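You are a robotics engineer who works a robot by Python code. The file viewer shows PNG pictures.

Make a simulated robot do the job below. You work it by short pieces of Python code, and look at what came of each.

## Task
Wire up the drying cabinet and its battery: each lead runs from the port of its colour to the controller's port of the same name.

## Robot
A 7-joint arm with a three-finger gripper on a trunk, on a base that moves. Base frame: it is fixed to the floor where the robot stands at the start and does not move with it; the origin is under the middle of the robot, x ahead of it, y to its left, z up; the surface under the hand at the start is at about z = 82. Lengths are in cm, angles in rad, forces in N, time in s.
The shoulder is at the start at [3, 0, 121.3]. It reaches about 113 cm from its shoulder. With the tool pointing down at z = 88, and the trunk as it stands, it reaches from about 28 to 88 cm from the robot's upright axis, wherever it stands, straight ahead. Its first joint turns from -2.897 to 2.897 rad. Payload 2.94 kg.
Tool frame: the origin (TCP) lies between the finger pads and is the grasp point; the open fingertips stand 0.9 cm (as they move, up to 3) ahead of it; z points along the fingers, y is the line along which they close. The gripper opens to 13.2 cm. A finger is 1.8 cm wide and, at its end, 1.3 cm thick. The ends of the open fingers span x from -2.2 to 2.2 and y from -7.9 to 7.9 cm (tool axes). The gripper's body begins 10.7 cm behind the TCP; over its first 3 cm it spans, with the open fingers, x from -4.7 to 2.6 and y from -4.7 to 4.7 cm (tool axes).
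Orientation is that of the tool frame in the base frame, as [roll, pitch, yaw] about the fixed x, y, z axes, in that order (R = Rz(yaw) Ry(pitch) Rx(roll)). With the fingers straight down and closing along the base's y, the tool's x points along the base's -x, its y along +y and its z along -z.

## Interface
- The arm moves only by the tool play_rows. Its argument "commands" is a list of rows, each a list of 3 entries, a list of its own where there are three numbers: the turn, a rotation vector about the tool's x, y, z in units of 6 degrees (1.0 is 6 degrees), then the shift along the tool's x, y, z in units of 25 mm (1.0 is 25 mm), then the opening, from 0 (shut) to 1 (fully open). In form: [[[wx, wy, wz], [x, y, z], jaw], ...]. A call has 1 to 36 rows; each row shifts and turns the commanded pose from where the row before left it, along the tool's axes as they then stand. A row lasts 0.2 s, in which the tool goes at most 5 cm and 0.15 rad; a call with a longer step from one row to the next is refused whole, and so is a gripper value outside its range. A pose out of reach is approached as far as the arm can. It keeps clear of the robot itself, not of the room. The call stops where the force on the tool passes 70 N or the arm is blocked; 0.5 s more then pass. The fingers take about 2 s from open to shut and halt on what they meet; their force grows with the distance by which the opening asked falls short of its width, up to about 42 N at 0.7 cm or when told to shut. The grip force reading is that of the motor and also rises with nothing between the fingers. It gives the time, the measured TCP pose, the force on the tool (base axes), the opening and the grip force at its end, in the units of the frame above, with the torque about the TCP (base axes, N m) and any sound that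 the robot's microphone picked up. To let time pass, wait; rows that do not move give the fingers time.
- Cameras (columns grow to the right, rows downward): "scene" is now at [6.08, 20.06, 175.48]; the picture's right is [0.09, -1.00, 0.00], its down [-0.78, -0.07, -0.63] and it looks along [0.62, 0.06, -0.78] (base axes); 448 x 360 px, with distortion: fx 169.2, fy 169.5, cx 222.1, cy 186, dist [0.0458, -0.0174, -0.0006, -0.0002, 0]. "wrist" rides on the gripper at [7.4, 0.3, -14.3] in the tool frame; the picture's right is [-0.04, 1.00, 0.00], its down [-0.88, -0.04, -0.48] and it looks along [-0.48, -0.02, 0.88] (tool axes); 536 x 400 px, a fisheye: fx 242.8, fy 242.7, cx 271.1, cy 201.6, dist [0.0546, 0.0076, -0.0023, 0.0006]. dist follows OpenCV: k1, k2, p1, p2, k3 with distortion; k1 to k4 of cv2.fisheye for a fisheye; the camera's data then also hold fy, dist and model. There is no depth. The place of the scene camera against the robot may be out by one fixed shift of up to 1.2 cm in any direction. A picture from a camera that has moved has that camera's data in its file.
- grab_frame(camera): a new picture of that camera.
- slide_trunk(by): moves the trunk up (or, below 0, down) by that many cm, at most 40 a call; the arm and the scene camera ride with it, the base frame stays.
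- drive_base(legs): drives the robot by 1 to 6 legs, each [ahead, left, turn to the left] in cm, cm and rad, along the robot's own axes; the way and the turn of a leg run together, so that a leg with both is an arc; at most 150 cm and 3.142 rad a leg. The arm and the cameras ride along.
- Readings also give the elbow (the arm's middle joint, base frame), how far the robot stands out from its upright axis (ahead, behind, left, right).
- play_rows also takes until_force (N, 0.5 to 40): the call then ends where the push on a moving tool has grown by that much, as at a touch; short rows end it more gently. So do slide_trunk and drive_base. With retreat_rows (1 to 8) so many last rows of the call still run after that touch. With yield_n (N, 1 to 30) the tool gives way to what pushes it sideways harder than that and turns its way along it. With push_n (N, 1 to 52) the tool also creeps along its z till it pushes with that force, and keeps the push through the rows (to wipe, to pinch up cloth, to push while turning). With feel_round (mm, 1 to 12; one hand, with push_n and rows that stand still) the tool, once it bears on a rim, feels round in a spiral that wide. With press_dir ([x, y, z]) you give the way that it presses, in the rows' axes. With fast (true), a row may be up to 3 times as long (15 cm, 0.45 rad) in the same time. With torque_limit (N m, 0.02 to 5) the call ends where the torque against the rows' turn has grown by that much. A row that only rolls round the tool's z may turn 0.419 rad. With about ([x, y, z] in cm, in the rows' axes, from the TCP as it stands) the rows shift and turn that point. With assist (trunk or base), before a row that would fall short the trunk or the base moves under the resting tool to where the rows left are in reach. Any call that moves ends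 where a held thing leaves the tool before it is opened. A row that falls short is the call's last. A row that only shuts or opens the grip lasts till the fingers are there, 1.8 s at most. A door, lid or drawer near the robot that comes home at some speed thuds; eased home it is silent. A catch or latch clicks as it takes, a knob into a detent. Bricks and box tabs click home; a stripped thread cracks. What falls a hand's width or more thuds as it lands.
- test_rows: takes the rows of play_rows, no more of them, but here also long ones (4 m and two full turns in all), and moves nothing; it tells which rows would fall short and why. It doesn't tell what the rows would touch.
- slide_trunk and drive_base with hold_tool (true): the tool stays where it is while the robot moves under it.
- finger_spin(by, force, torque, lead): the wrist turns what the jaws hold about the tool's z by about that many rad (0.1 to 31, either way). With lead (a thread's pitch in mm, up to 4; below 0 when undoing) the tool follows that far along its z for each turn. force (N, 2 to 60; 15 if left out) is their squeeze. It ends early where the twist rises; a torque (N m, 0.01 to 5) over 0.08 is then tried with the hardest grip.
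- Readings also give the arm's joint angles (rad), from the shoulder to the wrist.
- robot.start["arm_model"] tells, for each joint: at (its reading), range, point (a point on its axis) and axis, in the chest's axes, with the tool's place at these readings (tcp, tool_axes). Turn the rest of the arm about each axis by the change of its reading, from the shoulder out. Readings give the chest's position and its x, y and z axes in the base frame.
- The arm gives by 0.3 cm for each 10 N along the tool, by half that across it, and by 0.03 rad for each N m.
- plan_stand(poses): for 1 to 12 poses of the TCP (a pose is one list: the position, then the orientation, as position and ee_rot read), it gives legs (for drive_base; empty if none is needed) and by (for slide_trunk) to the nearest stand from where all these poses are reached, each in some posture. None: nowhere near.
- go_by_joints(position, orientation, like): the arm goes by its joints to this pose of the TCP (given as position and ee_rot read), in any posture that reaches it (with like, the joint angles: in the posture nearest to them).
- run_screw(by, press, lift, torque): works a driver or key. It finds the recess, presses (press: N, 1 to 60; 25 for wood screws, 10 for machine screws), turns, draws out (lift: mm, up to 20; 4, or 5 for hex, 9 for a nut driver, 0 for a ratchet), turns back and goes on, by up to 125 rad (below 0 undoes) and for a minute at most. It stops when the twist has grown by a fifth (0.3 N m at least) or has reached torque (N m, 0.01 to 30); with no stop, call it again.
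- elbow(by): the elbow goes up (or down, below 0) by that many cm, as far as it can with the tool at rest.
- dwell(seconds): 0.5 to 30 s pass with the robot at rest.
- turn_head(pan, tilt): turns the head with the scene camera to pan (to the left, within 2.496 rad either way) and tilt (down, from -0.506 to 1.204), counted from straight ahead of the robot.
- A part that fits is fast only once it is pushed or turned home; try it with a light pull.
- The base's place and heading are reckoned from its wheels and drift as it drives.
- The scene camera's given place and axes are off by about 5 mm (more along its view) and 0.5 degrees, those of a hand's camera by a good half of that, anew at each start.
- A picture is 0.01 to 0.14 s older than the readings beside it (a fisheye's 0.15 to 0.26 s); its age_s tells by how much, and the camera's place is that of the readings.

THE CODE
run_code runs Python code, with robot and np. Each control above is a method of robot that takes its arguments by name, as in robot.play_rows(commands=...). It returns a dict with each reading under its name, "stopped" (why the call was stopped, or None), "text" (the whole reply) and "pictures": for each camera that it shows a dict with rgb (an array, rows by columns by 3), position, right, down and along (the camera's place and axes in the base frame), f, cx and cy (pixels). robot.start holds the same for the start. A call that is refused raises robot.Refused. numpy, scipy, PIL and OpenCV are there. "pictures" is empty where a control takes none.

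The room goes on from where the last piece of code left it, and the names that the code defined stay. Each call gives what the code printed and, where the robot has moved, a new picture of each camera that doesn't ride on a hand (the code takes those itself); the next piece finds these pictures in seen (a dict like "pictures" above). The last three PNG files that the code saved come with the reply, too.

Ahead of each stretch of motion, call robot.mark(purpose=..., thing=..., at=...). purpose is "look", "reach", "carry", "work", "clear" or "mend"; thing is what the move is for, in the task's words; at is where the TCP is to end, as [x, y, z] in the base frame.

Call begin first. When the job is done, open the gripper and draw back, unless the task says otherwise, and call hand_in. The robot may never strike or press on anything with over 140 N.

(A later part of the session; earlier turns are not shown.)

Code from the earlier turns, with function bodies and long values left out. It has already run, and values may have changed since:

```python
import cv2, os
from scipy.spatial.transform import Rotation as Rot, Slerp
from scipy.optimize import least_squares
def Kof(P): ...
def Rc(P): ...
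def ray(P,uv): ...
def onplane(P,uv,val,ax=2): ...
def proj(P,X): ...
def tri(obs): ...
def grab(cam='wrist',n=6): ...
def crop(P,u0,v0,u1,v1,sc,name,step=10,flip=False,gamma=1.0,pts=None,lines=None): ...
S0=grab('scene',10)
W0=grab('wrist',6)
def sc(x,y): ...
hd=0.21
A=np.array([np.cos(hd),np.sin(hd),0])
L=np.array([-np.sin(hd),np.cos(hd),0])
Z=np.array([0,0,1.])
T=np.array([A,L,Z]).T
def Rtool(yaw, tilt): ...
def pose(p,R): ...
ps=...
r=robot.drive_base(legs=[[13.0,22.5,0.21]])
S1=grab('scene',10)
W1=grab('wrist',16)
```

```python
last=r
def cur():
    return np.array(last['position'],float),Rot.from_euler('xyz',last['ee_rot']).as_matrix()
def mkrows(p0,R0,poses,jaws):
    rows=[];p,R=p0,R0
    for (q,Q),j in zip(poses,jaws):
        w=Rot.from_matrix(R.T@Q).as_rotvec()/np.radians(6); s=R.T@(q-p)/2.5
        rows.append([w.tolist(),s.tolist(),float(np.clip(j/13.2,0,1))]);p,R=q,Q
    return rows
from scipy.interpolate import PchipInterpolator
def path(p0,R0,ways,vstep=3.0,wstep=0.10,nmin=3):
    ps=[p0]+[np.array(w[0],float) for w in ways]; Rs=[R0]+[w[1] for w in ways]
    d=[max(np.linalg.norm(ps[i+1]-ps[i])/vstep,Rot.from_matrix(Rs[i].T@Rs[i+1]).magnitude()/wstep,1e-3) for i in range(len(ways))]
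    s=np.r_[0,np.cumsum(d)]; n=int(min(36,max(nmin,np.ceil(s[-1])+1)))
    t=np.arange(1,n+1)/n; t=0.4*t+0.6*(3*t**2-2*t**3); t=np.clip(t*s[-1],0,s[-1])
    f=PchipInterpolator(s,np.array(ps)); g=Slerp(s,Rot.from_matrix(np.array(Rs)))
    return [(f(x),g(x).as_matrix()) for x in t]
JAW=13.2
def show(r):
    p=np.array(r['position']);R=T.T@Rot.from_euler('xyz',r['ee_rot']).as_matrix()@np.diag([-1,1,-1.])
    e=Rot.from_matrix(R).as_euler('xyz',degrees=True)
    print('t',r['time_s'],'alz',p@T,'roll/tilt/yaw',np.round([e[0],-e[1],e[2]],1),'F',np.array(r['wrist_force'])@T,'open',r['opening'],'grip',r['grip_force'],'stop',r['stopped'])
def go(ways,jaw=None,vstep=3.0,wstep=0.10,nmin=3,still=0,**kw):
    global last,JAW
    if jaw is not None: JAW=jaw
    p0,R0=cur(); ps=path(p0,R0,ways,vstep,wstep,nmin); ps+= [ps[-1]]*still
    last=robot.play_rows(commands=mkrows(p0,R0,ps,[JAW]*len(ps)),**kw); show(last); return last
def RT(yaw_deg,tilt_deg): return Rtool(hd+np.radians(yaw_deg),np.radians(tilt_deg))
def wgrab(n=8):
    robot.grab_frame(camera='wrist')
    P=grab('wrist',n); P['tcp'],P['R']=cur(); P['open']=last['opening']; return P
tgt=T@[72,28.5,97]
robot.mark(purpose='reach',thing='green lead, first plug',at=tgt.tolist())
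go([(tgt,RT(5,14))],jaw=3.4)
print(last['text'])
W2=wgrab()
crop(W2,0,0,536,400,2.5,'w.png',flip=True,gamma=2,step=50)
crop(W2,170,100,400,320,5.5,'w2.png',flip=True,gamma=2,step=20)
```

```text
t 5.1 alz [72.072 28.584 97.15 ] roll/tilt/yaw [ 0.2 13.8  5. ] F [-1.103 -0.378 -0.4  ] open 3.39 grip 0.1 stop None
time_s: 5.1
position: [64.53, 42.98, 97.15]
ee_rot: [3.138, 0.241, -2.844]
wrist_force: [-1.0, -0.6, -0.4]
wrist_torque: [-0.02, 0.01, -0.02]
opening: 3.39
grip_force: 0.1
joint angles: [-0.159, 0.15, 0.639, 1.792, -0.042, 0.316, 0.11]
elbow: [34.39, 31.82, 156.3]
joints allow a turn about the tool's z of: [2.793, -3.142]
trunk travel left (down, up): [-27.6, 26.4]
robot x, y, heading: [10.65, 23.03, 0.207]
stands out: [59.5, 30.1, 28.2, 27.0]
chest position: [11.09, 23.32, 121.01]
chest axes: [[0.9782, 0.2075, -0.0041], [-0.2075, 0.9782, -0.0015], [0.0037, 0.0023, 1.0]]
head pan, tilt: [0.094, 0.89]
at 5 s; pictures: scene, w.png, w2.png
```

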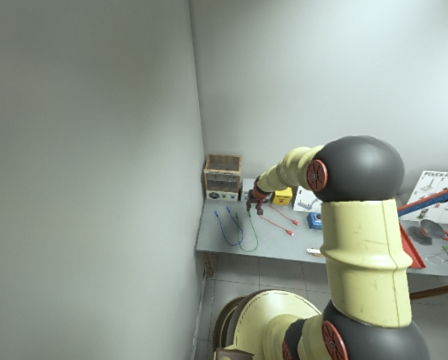

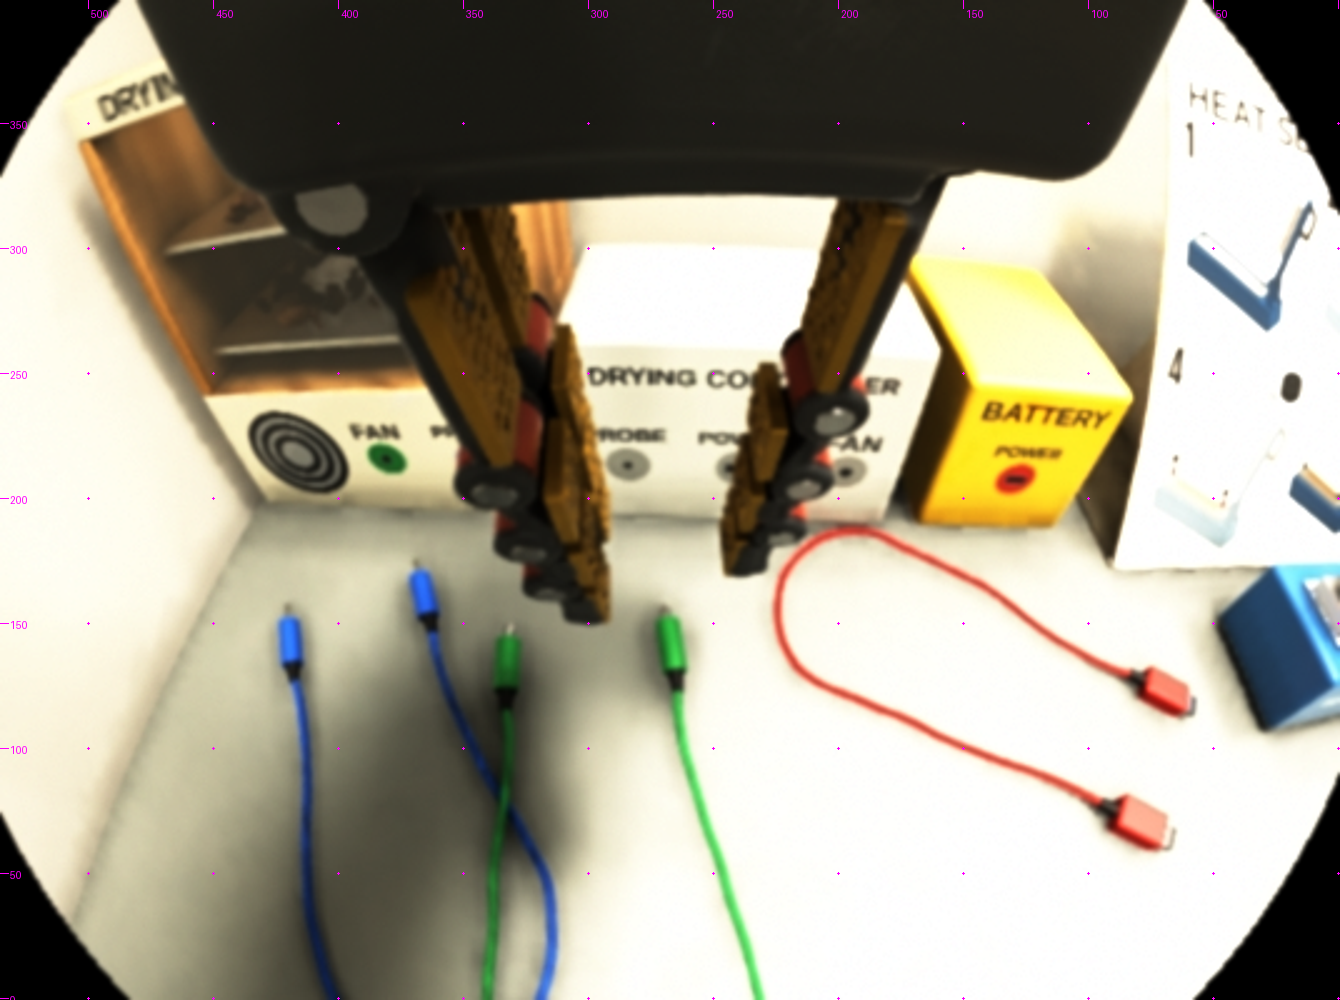

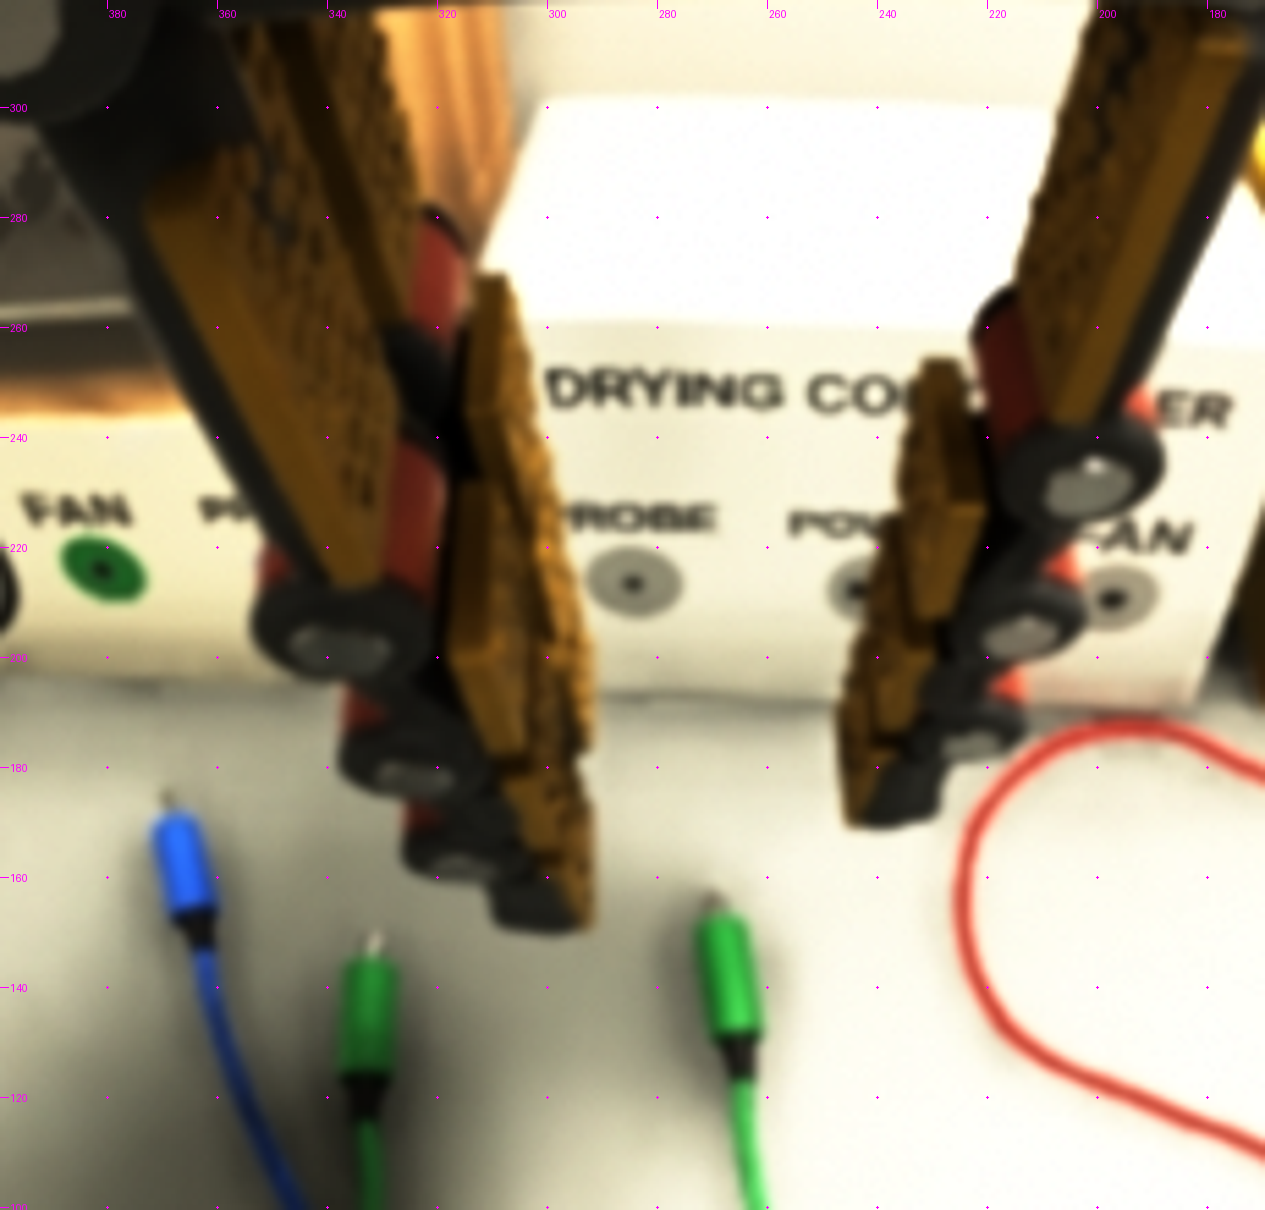

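```python
W2=wgrab(16)
crop(W2,225,110,345,230,10,'a.png',flip=True,gamma=1.3,step=10)
crop(W2,45,45,145,225,7,'b.png',flip=True,gamma=1.8,step=10)
def blob(P,uv,r=4,dark=True,ch=None):
    u,v=uv
    g=P['rgb'].astype(float).mean(2) if ch is None else P['rgb'][:,:,ch].astype(float)
    for i in range(6):
        vv,uu=np.mgrid[int(v)-r-2:int(v)+r+3,int(u)-r-2:int(u)+r+3]
        m=np.hypot(uu-u,vv-v)<=r; x=g[vv,uu]
        w=np.clip(np.percentile(x[m],55)-x,0,None)*m
        u,v=(w*uu).sum()/w.sum(),(w*vv).sum()/w.sum()
    return np.array([u,v])
OB={'cabFAN':[(W1,(343.7,215.6)),(W2,(381,216))],'ctlPROBE':[(W1,(284.5,217.3)),(W2,(284.3,213.6))],'ctlFAN':[(W1,(234.4,218.6)),(W2,(197.3,210.6))],'bat':[(W1,(192.7,219.3)),(W2,(129,207.7))]}
for k in OB:
    OB[k]=[(P,blob(P,uv,3 if P is W1 else 4,ch=0 if k=='bat' else 1)) for P,uv in OB[k]]
    X,e=tri(OB[k]); print(k,X@T,e,[o[1] for o in OB[k]])
for n,a,b in [('g2rear',(270.3,171.5),(266,131.3)),('g1rear',(305.7,164.8),(333,124.5)),('b2rear',(327,179.7),(364,154.2))]:
    X,e=tri([(W1,a),(W2,b)]); print(n,X@T,e)
def toolcam(P):
    Q=dict(P); R=P['R']; Q['position']=R.T@(P['position']-P['tcp'])
    for k in('right','down','along'): Q[k]=R.T@P[k]
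    return Q
C=toolcam(W2); print(C['position'],Rc(C).T)
print('rear finger tip',onplane(C,(292,150.5),2.2,0),'thumb',onplane(C,(246,169),0.9,0),'front finger',onplane(C,(291.5,183),-0.4,0))
print('open: rear finger',onplane(C,(366.7,159),2.2,0),onplane(C,(363.5,182),.4,0),'front',onplane(C,(362,193),-.4,0),onplane(C,(358.7,213),-2.2,0))
```

```text
cabFAN [83.727 44.557 87.175] [array([-0.167,  0.199]), array([ 0.312, -0.31 ])] [array([343.766, 215.467]), array([380.917, 215.689])]
ctlPROBE [83.044 30.787 87.75 ] [array([ 0.084, -0.038]), array([-0.161,  0.017])] [array([284.424, 217.199]), array([284.331, 213.207])]
ctlFAN [83.119 19.567 87.501] [array([0.565, 0.212]), array([-0.996, -0.445])] [array([234.368, 218.466]), array([197.235, 210.398])]
bat [83.281  9.491 87.144] [array([0.529, 0.505]), array([-0.916, -0.895])] [array([192.748, 219.198]), array([129.247, 207.561])]
g2rear [72.045 28.129 87.628] [array([ 0.077, -0.046]), array([-0.189,  0.036])]
g1rear [72.328 35.777 84.019] [array([-0.177,  0.532]), array([ 0.43 , -1.005])]
b2rear [76.218 40.806 83.587] [array([-0.2  ,  0.425]), array([ 0.433, -0.731])]
[  7.269   0.26  -14.287] [[-0.044  0.999  0.001]
 [-0.879 -0.038 -0.476]
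 [-0.475 -0.021  0.88 ]]
rear finger tip [2.2   1.548 2.776] thumb [ 0.9   -1.918  2.799] front finger [-0.4    1.487  2.787]
open: rear finger [2.2   6.396 0.538] [0.4   6.474 0.803] front [-0.4    6.418  0.67 ] [-2.2    6.477  0.882]
at 5 s; pictures: a.png, b.png
```

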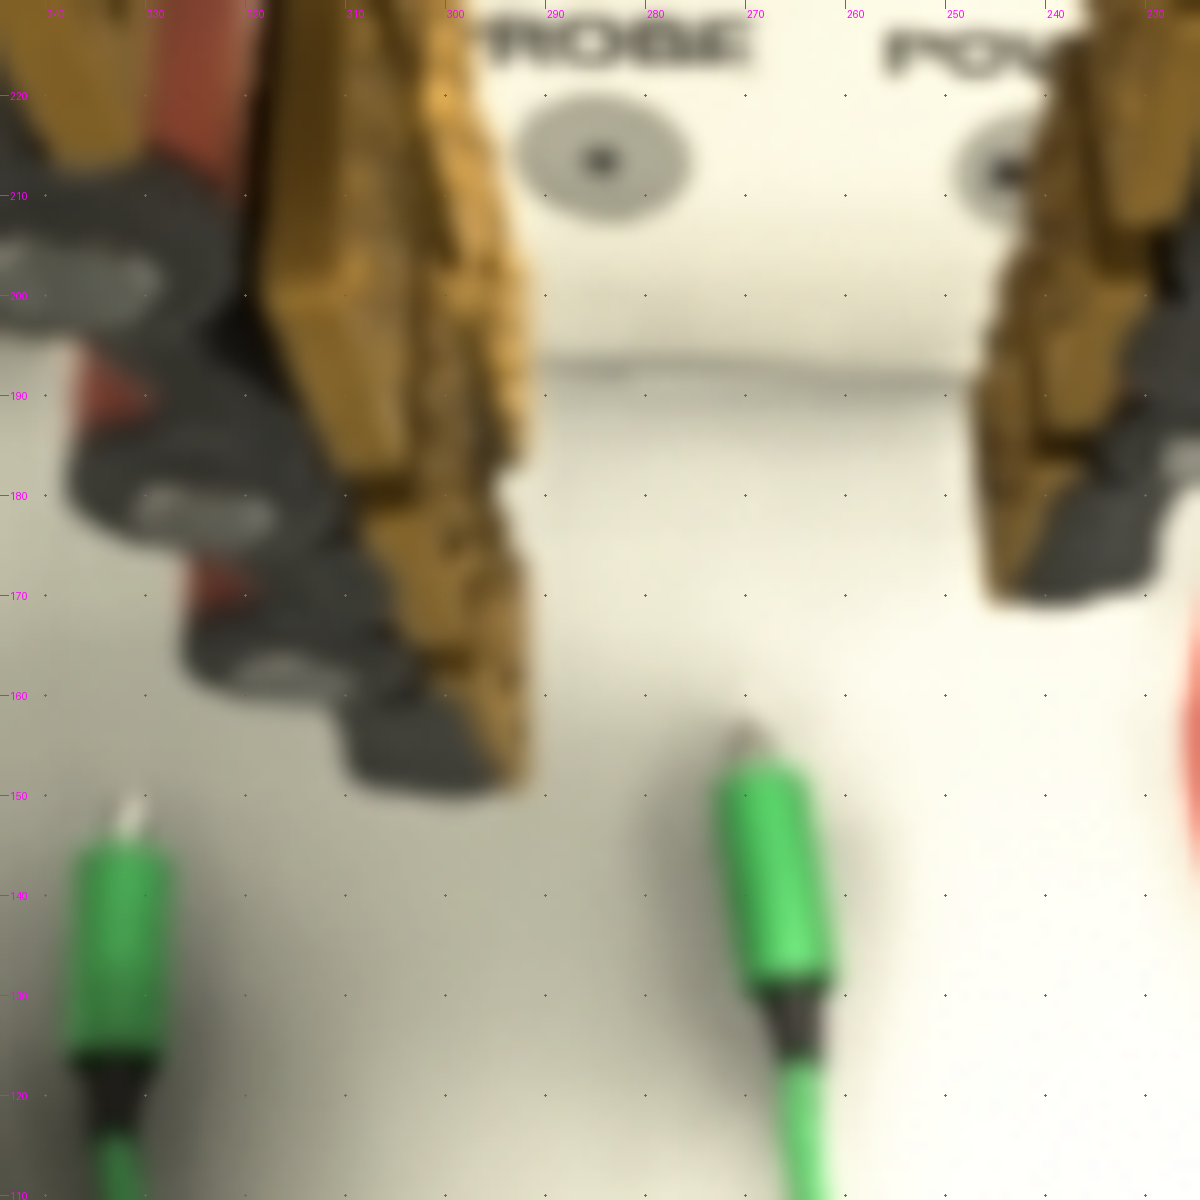

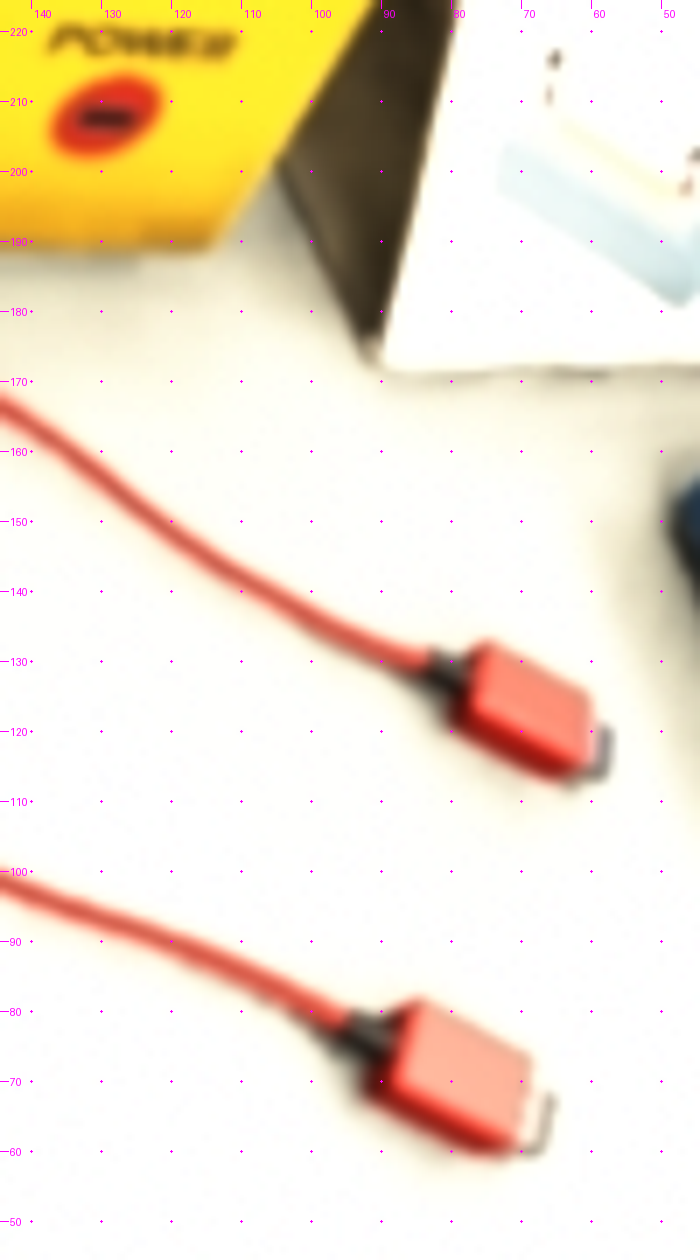

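```python
for n,uv,z in [('g2 rear top',(265.5,131.5),83.6),('g2 front top',(268.6,153.5),83.6),('g2 tip',(270,157.5),83.2),('g2 boot',(265,123),83.3),('g2 L',(271.8,141),83),('g2 R',(262.3,142.3),83),('g1 rear',(333,124.5),83.6),('g1 front',(332,145.6),83.6),('g1 tip',(331.3,150.5),83.2),('ctl bottom',(280,193),82.4),('ctl bottom',(185,191.5),82.4),('cab bottom',(370,194.5),82.4),('bat bottom',(140,189),82.4),
  ('r2 a',(84.5,82),83.4),('r2 b',(68.5,73.5),83.4),('r2 c',(71.5,62.5),83.4),('r2 d',(89,70),83.4),('r2 tip',(65.5,68),83.1),('r2 tip',(68,60.5),83.1)]:
    print(n,onplane(W2,uv,z)@T)
def ona(P,uv,a):
    d=ray(P,uv)@T;o=P['position']@T; return o+d*(a-o[0])/d[0]
print('cab top',ona(W2,(502,343),83.5),ona(W2,(451,241),83.5),ona(W2,(429,200),83.5))
print('cab top W1',ona(W1,(325,298.5),83.5),ona(W1,(322.5,284.5),83.5),ona(W1,(310,230),83.5),ona(W1,(306,208),83.5))
print('ring',ona(W2,(293,213.6),83.4),ona(W2,(275.3,213.2),83.4),ona(W2,(284.3,220.2),83.4),ona(W2,(284.3,207),83.4))
print('ctl top',ona(W2,(280,261),83.4),'bat top',ona(W2,(146,245),83.4))
```

```text
g2 rear top [74.001 28.14  83.6  ]
g2 front top [76.964 28.616 83.6  ]
g2 tip [77.782 28.826 83.2  ]
g2 boot [73.062 28.049 83.3  ]
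g2 L [75.538 28.949 83.   ]
g2 R [75.759 27.806 83.   ]
g1 rear [72.634 35.879 83.6  ]
g1 front [75.429 36.28  83.6  ]
g1 tip [76.348 36.456 83.2  ]
ctl bottom [84.243 30.563 82.4  ]
ctl bottom [84.378 16.498 82.4  ]
cab bottom [83.987 44.481 82.4  ]
bat bottom [84.037  9.125 82.4  ]
r2 a [66.849  6.521 83.4  ]
r2 b [65.442  4.425 83.4  ]
r2 c [64.231  5.336 83.4  ]
r2 d [65.534  7.632 83.4  ]
r2 tip [64.742  3.915 83.1  ]
r2 tip [63.927  4.615 83.1  ]
cab top [ 83.5    54.262 107.304] [83.5   54.122 92.358] [83.5   54.809 83.795]
cab top W1 [ 83.5    35.819 110.521] [ 83.5    35.901 107.652] [83.5   35.889 92.477] [83.5   36.199 83.299]
ring [83.4   31.97  87.422] [83.4   29.7   87.419] [83.4   30.788 88.615] [83.4   30.914 86.23 ]
ctl top [83.4   30.021 94.669] bat top [83.4   14.513 93.303]
at 5 s; pictures: none, as the robot has not moved
```

```python
tgt=T@[73.7,28.1,89.0]
robot.mark(purpose='reach',thing='green lead, first plug',at=tgt.tolist())
go([(tgt,RT(9.5,6))],jaw=3.0,vstep=2.5)
W3=wgrab(12)
crop(W3,0,0,536,400,2.5,'w.png',flip=True,gamma=2,step=50)
crop(W3,210,130,330,250,10,'a.png',flip=True,gamma=1.3,step=10)
```

```text
t 6.7 alz [73.63  28.027 88.91 ] roll/tilt/yaw [-0.3  6.1  9.4] F [-0.383 -0.839 -0.3  ] open 2.98 grip 0.0 stop None
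at 7 s; pictures: scene, w.png, a.png
```

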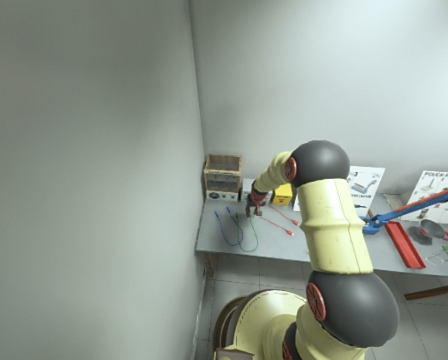

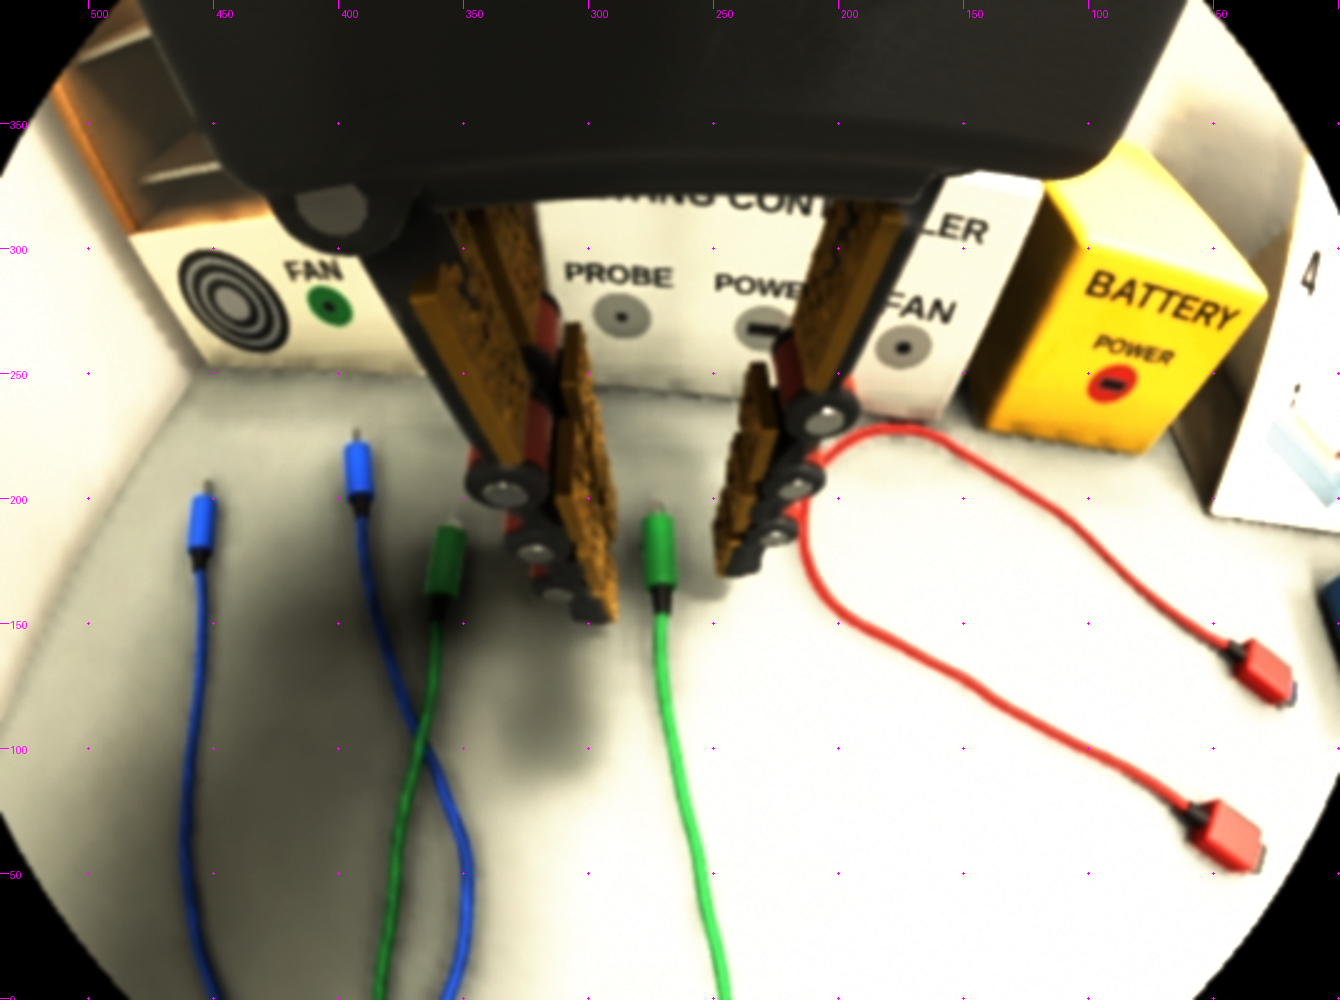

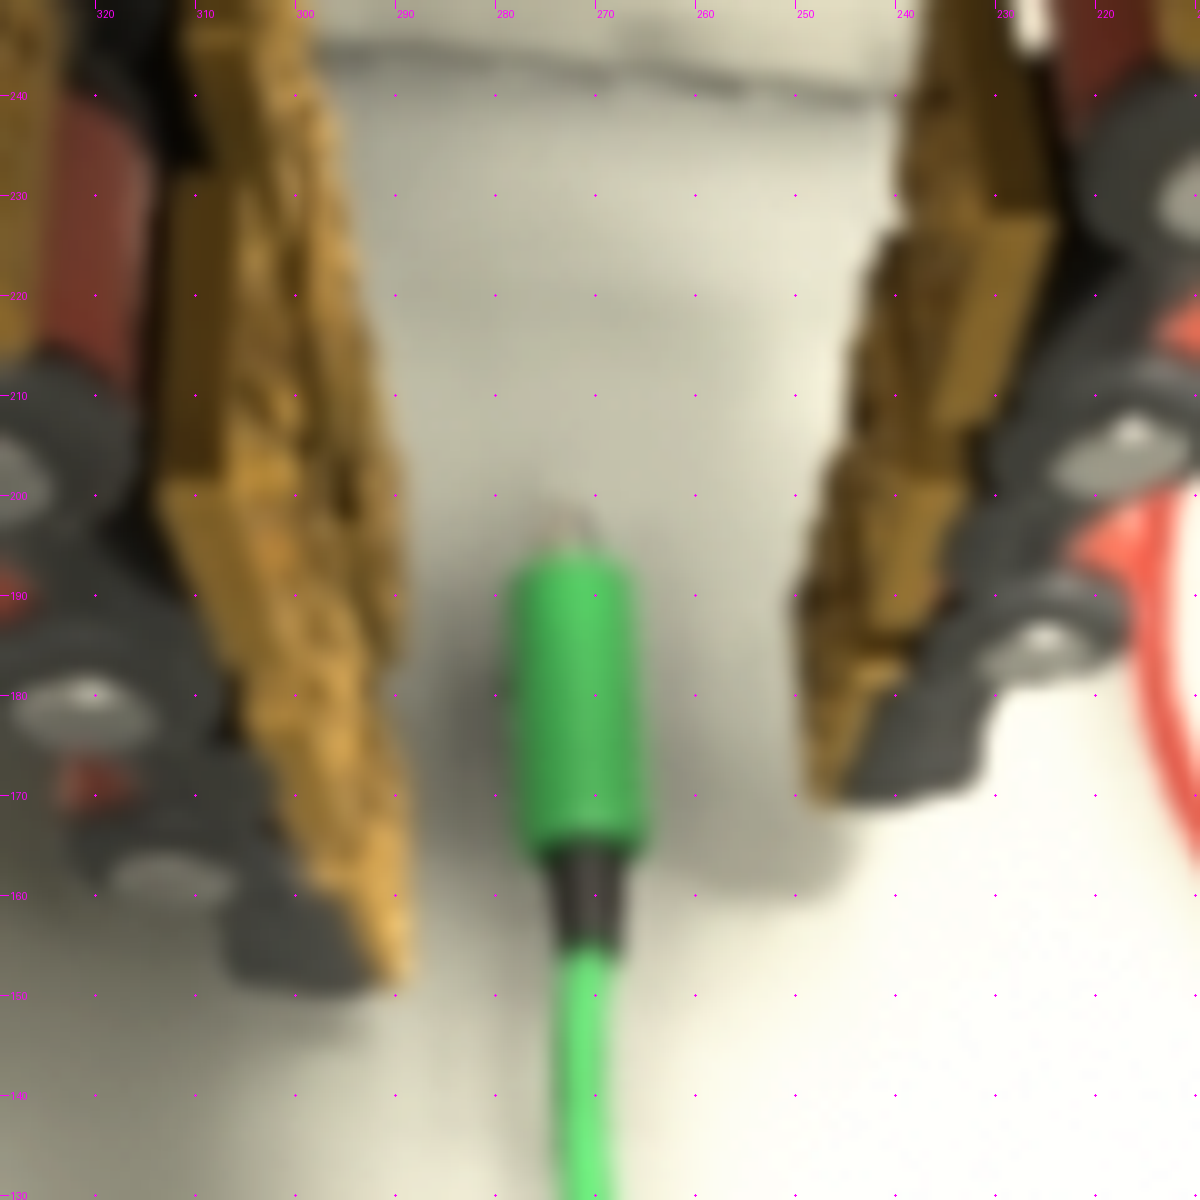

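```python
def chroma(P,col):
    x=P['rgb'].astype(float); i='rgb'.index(col); o=[j for j in range(3) if j!=i]
    if col=='g': return (x[:,:,1]-x[:,:,0])/(x[:,:,1]+x[:,:,0]+20)
    if col=='b': return (x[:,:,2]-x[:,:,0])/(x[:,:,2]+x[:,:,0]+20)
    return (x[:,:,0]-x[:,:,1])/(x[:,:,0]+x[:,:,1]+20)
from scipy import ndimage as ndi
def plugblob(P,uv,col,rad=24,frac=0.45):
    u,v=int(round(uv[0])),int(round(uv[1])); u0,v0=max(u-rad,0),max(v-rad,0)
    c=chroma(P,col)[v0:v+rad+1,u0:u+rad+1]; c=cv2.resize(c,None,fx=4,fy=4,interpolation=cv2.INTER_CUBIC)
    iu,iv=(u-u0)*4+2,(v-v0)*4+2
    lab,_=ndi.label(c>frac*c[iv,iu]); vv,uu=np.nonzero(lab==lab[iv,iu])
    pts=np.c_[(uu+.5)/4-.5+u0,(vv+.5)/4-.5+v0]; m=pts.mean(0); w,V=np.linalg.eigh(np.cov(pts.T))
    d=V[:,1]*np.sign(V[1,1]); return m,d,np.sqrt(12*w[::-1])
for k,uv in dict(cabFAN=(403,276.5),ctlPROBE=(286.5,272.5),ctlFAN=(173.7,260),bat=(90,245)).items():
    OB[k].append((W3,blob(W3,uv,5,ch=0 if k=='bat' else 1)))
OB['ctlPOWER']=[(W1,blob(W1,(259.4,218),4,ch=1)),(W3,blob(W3,(229.5,267),7,ch=1))]
for k,col,l in [('g2','g',[(271.7,178),(267,142),(271.5,179)]),('g1','g',[(306.3,170.5),(332.5,135),(357,174)]),('b2','b',[(329,184.7),(366,163),(392,212)]),('b1','b',[(359.7,169),(419,143),(454,190)])]:
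    OB[k]=[(P,plugblob(P,uv,col)[0]) for P,uv in zip([W1,W2,W3],l)]
    print(k,[plugblob(P,uv,col) for P,uv in zip([W1,W2,W3],l)])
W1['tcp']=np.array(r['position']);W1['R']=Rot.from_euler('xyz',r['ee_rot']).as_matrix()
CAL=np.zeros(6)
def cal(P,c=None):
    c=CAL if c is None else c
    Q=dict(P);R=P['R'];Q['position']=P['position']+R@c[:3]; D=R@Rot.from_rotvec(c[3:]).as_matrix()@R.T
    for k in('right','down','along'): Q[k]=D@P[k]
    return Q
FING=[((2.2,1.695,2.9),(291.7,150.3)),((.9,-1.695,2.9),(246.2,169)),((-.4,1.695,2.9),(291.5,183)),((2.2,1.49,2.9),(288.3,150.6)),((.9,-1.49,2.9),(248.8,168.8)),((-.4,1.49,2.9),(288.6,183))]
def ba():
    global CAL,PT
    keys=list(OB); cams=[]
    for k in keys:
        for P,_ in OB[k]:
            if not any(P is c for c in cams): cams.append(P)
    def f(x):
        c=x[:6]; res=list(c[:3]/.25)+list(c[3:]/.004)
        dp=x[6+3*len(keys):].reshape(-1,6); res+=list((dp[:,:3]/.04).ravel())+list((dp[:,3:]/.0015).ravel())
        Qs=[cal(P,c+d) for P,d in zip(cams,dp)]
        for i,k in enumerate(keys):
            for P,uv in OB[k]:
                j=[n for n,cc in enumerate(cams) if cc is P][0]
                res+=list((proj(Qs[j],x[6+3*i:9+3*i])[0]-uv)/(.5 if len(k)==2 else .2))
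        Ct=toolcam(cal(W2,c))
        for X,uv in FING: res+=list((proj(Ct,X)[0]-uv)/[.7,3])
        return np.array(res)
    x0=np.r_[CAL,np.concatenate([tri(OB[k])[0] for k in keys]),np.zeros(6*len(cams))]
    s=least_squares(f,x0,loss='soft_l1');CAL=s.x[:6];PT={k:s.x[6+3*i:9+3*i] for i,k in enumerate(keys)}
    print('cal',CAL[:3],np.degrees(CAL[3:]),'cost',s.cost)
    for k in keys: print(k,PT[k]@T,np.round([proj(cal(P),PT[k])[0]-uv for P,uv in OB[k]],1).tolist())
ba()
```

```text
g2 [(array([271.752, 177.004]), array([0.227, 0.974]), array([11.643,  4.643])), (array([267.111, 141.436]), array([0.15 , 0.989]), array([21.313,  9.017])), (array([271.856, 178.604]), array([0.043, 0.999]), array([28.569, 12.276]))]
g1 [(array([306.439, 169.761]), array([0.161, 0.987]), array([11.64 ,  5.124])), (array([332.498, 133.953]), array([-0.058,  0.998]), array([20.972,  9.275])), (array([356.954, 173.658]), array([-0.169,  0.986]), array([28.266, 12.84 ]))]
b2 [(array([329.221, 183.851]), array([0.456, 0.89 ]), array([10.697,  4.824])), (array([365.904, 161.685]), array([0.234, 0.972]), array([17.531,  8.177])), (array([391.917, 211.035]), array([0.069, 0.998]), array([21.282, 10.007]))]
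b1 [(array([359.58 , 168.422]), array([0.381, 0.924]), array([10.69 ,  4.735])), (array([419.222, 142.729]), array([0.076, 0.997]), array([18.168,  8.001])), (array([454.475, 189.708]), array([-0.096,  0.995]), array([21.596,  9.311]))]
cal [ 0.108  0.153 -0.035] [-0.153 -0.156 -0.047] cost 25.209772150120067
cabFAN [84.22  45.234 86.575] [[0.3, 0.2], [0.0, -0.9], [-0.3, 0.5]]
ctlPROBE [83.955 31.186 86.638] [[0.3, 0.4], [-0.0, -1.0], [-0.3, 0.4]]
ctlFAN [83.815 19.632 86.658] [[0.4, 0.5], [0.1, -1.1], [-0.4, 0.3]]
bat [83.665  9.511 86.683] [[0.3, 0.6], [0.1, -1.1], [-0.4, 0.2]]
ctlPOWER [84.511 24.375 85.566] [[-3.7, 0.4], [-0.2, 0.3]]
g2 [75.448 28.612 82.948] [[0.1, 0.6], [-0.0, -1.2], [-0.2, 0.4]]
g1 [74.083 36.58  82.588] [[0.3, 0.3], [0.0, -1.6], [-0.2, 0.8]]
b2 [77.775 42.044 82.738] [[0.2, 0.5], [-0.0, -1.0], [-0.1, 0.4]]
b1 [74.045 49.187 82.694] [[0.3, 0.4], [-0.1, -1.0], [-0.1, 0.5]]
at 7 s; pictures: none, as the robot has not moved
```

```python
OB['ctlPOWER'][0]=(W1,np.array([259.4,218]))
def plugpose(P,uv,col,z=82.9):
    m,d,sz=plugblob(P,uv,col);Q=cal(P)
    c=onplane(Q,m,z)@T; e=(onplane(Q,m+8*d,z)-onplane(Q,m-8*d,z))@T
    return c,np.degrees(np.arctan2(e[1],e[0]))
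for k in ['g2','g1','b2','b1']:
    print(k,[plugpose(P,uv,k[0]) for P,uv in OB[k][1:]])
c,h=plugpose(W3,(271.8,178.6),'g')
dr=np.array([np.cos(np.radians(h)),np.sin(np.radians(h)),0])
g=c-dr*1.6; g[2]=85.0
robot.mark(purpose='reach',thing='green lead, first plug',at=(T@g).tolist())
go([(T@g,RT(h,6))],jaw=2.4,vstep=0.35,until_force=3)
print(last['text'])
W4=wgrab(8)
crop(W4,210,130,330,250,10,'a.png',flip=True,gamma=1.3,step=10)
```

```text
g2 [(array([75.636, 28.62 , 82.9  ]), np.float64(9.78146594465101)), (array([75.43 , 28.623, 82.9  ]), np.float64(9.29646247692208))]
g1 [(array([74.145, 36.516, 82.9  ]), np.float64(7.61026026618124)), (array([73.85 , 36.422, 82.9  ]), np.float64(8.595387836026747))]
b2 [(array([77.827, 42.007, 82.9  ]), np.float64(27.85101513175052)), (array([77.615, 41.908, 82.9  ]), np.float64(27.77226336151645))]
b1 [(array([74.093, 49.104, 82.9  ]), np.float64(27.902715659734678)), (array([73.886, 48.921, 82.9  ]), np.float64(27.78737984101817))]
t 10.0 alz [73.882 28.536 85.07 ] roll/tilt/yaw [0.1 6.  9.3] F [ 0.106 -0.943  1.2  ] open 2.38 grip 0.0 stop stopped in row 13: the force on the tool changed by as much as was asked; the commanded pose now lies on the row's line, as far along as the tool got
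time_s: 10.0
position: [66.31, 43.31, 85.07]
ee_rot: [3.14, 0.105, -2.769]
wrist_force: [0.3, -0.9, 1.2]
wrist_torque: [-0.01, 0.03, 0.02]
opening: 2.38
grip_force: 0.0
joint angles: [-0.143, 0.443, 0.665, 1.59, 0.016, 0.333, -0.035]
elbow: [43.06, 34.57, 147.76]
joints allow a turn about the tool's z of: [2.967, -2.967]
trunk travel left (down, up): [-27.6, 26.4]
robot x, y, heading: [10.65, 23.03, 0.207]
stands out: [62.4, 30.1, 28.2, 27.0]
chest position: [11.19, 23.4, 121.17]
chest axes: [[0.9782, 0.2075, -0.005], [-0.2075, 0.9782, -0.0015], [0.0046, 0.0025, 1.0]]
head pan, tilt: [0.094, 0.89]
stopped in row 13: the force on the tool changed by as much as was asked; the commanded pose now lies on the row's line, as far along as the tool got
at 10 s; pictures: scene, a.png
```

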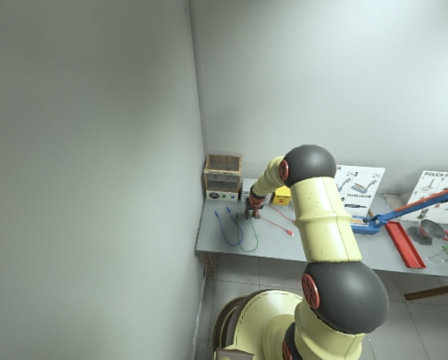

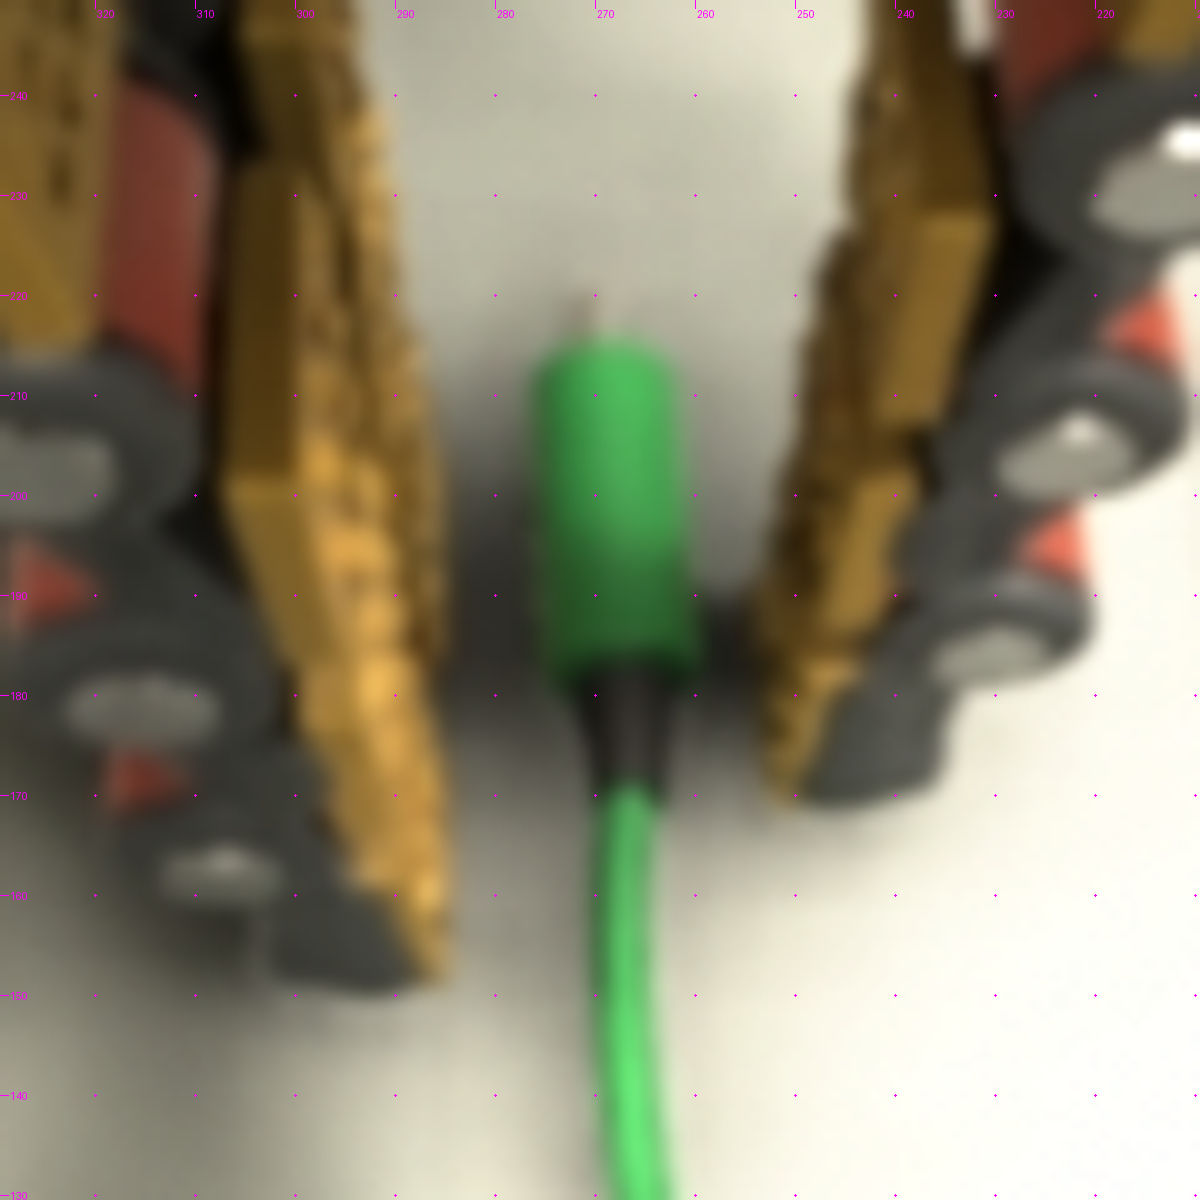

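```python
Ct=toolcam(cal(W4))
print('rear',onplane(Ct,(267.3,180.5),2.6),'front',onplane(Ct,(268.7,210.5),2.9),'tip',onplane(Ct,(269,219),3.0))
def grip(j,n=3,**kw):
    global last,JAW
    JAW=j
    last=robot.play_rows(commands=[[[0,0,0],[0,0,0],j/13.2]]*n,**kw); show(last)
robot.mark(purpose='reach',thing='green lead, first plug',at=list(last['position']))
grip(0,2)
print(last['text'])
W5=wgrab(8)
crop(W5,210,130,330,250,10,'a.png',flip=True,gamma=1.0,step=10)
```

```text
rear [ 0.069 -0.145  2.6  ] front [-2.751 -0.168  2.9  ] tip [-3.645 -0.184  3.   ]
t 11.5 alz [73.897 28.512 85.1  ] roll/tilt/yaw [0.1 6.  9.3] F [ 1.153 -0.348  0.3  ] open 1.17 grip 41.5 stop None
time_s: 11.5
position: [66.33, 43.29, 85.1]
ee_rot: [3.14, 0.104, -2.769]
wrist_force: [1.2, -0.1, 0.3]
mean force: [0.24, -0.39, 0.39]
wrist_torque: [0.0, 0.0, -0.03]
opening: 1.17
grip_force: 41.5
joint angles: [-0.143, 0.443, 0.665, 1.59, 0.012, 0.335, -0.031]
elbow: [43.06, 34.57, 147.76]
joints allow a turn about the tool's z of: [2.967, -2.967]
trunk travel left (down, up): [-27.6, 26.4]
robot x, y, heading: [10.65, 23.03, 0.207]
stands out: [62.4, 30.1, 28.2, 27.0]
chest position: [11.2, 23.42, 121.17]
chest axes: [[0.9782, 0.2075, -0.0051], [-0.2075, 0.9782, -0.0016], [0.0046, 0.0026, 1.0]]
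head pan, tilt: [0.094, 0.89]
at 11 s; pictures: scene, a.png
```

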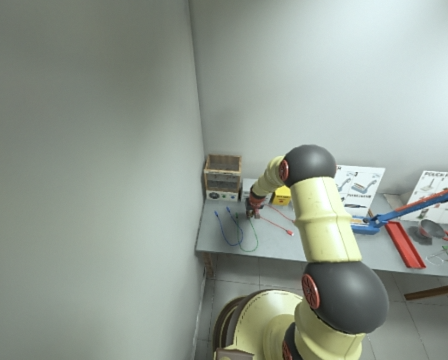

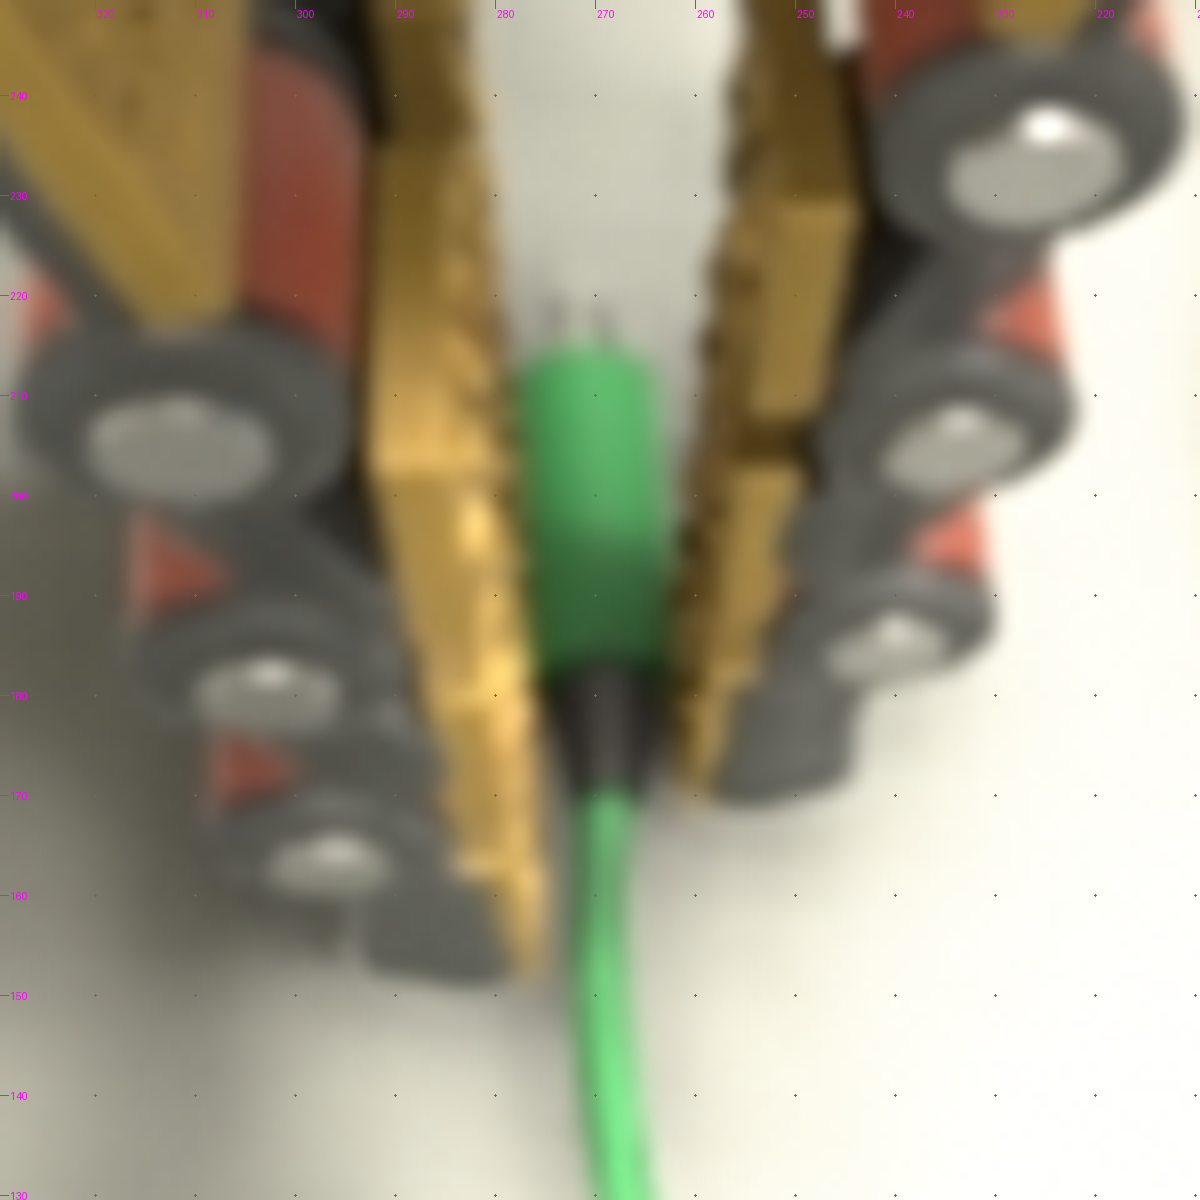

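```python
YF=-0.9
tgt=T@[78.7,19.7,89.05]
robot.mark(purpose='carry',thing="green lead's plug to the controller's FAN port",at=tgt.tolist())
go([(T@[74.2,28.0,87.6],RT(8,6)),(T@[76.6,21.5,89.05],RT(1,6)),(tgt,RT(YF,6))],vstep=1.6)
W6=wgrab(12)
crop(W6,0,0,536,400,2.5,'w.png',flip=True,gamma=2,step=50)
crop(W6,225,160,315,260,12,'a.png',flip=True,gamma=1.3,step=10,pts=proj(cal(W6),PT['ctlFAN']))
```

```text
t 13.9 alz [78.636 19.659 89.21 ] roll/tilt/yaw [-0.   6.1 -0.9] F [-0.021 -0.098  0.2  ] open 1.17 grip 42.4 stop None
at 14 s; pictures: scene, w.png, a.png
```

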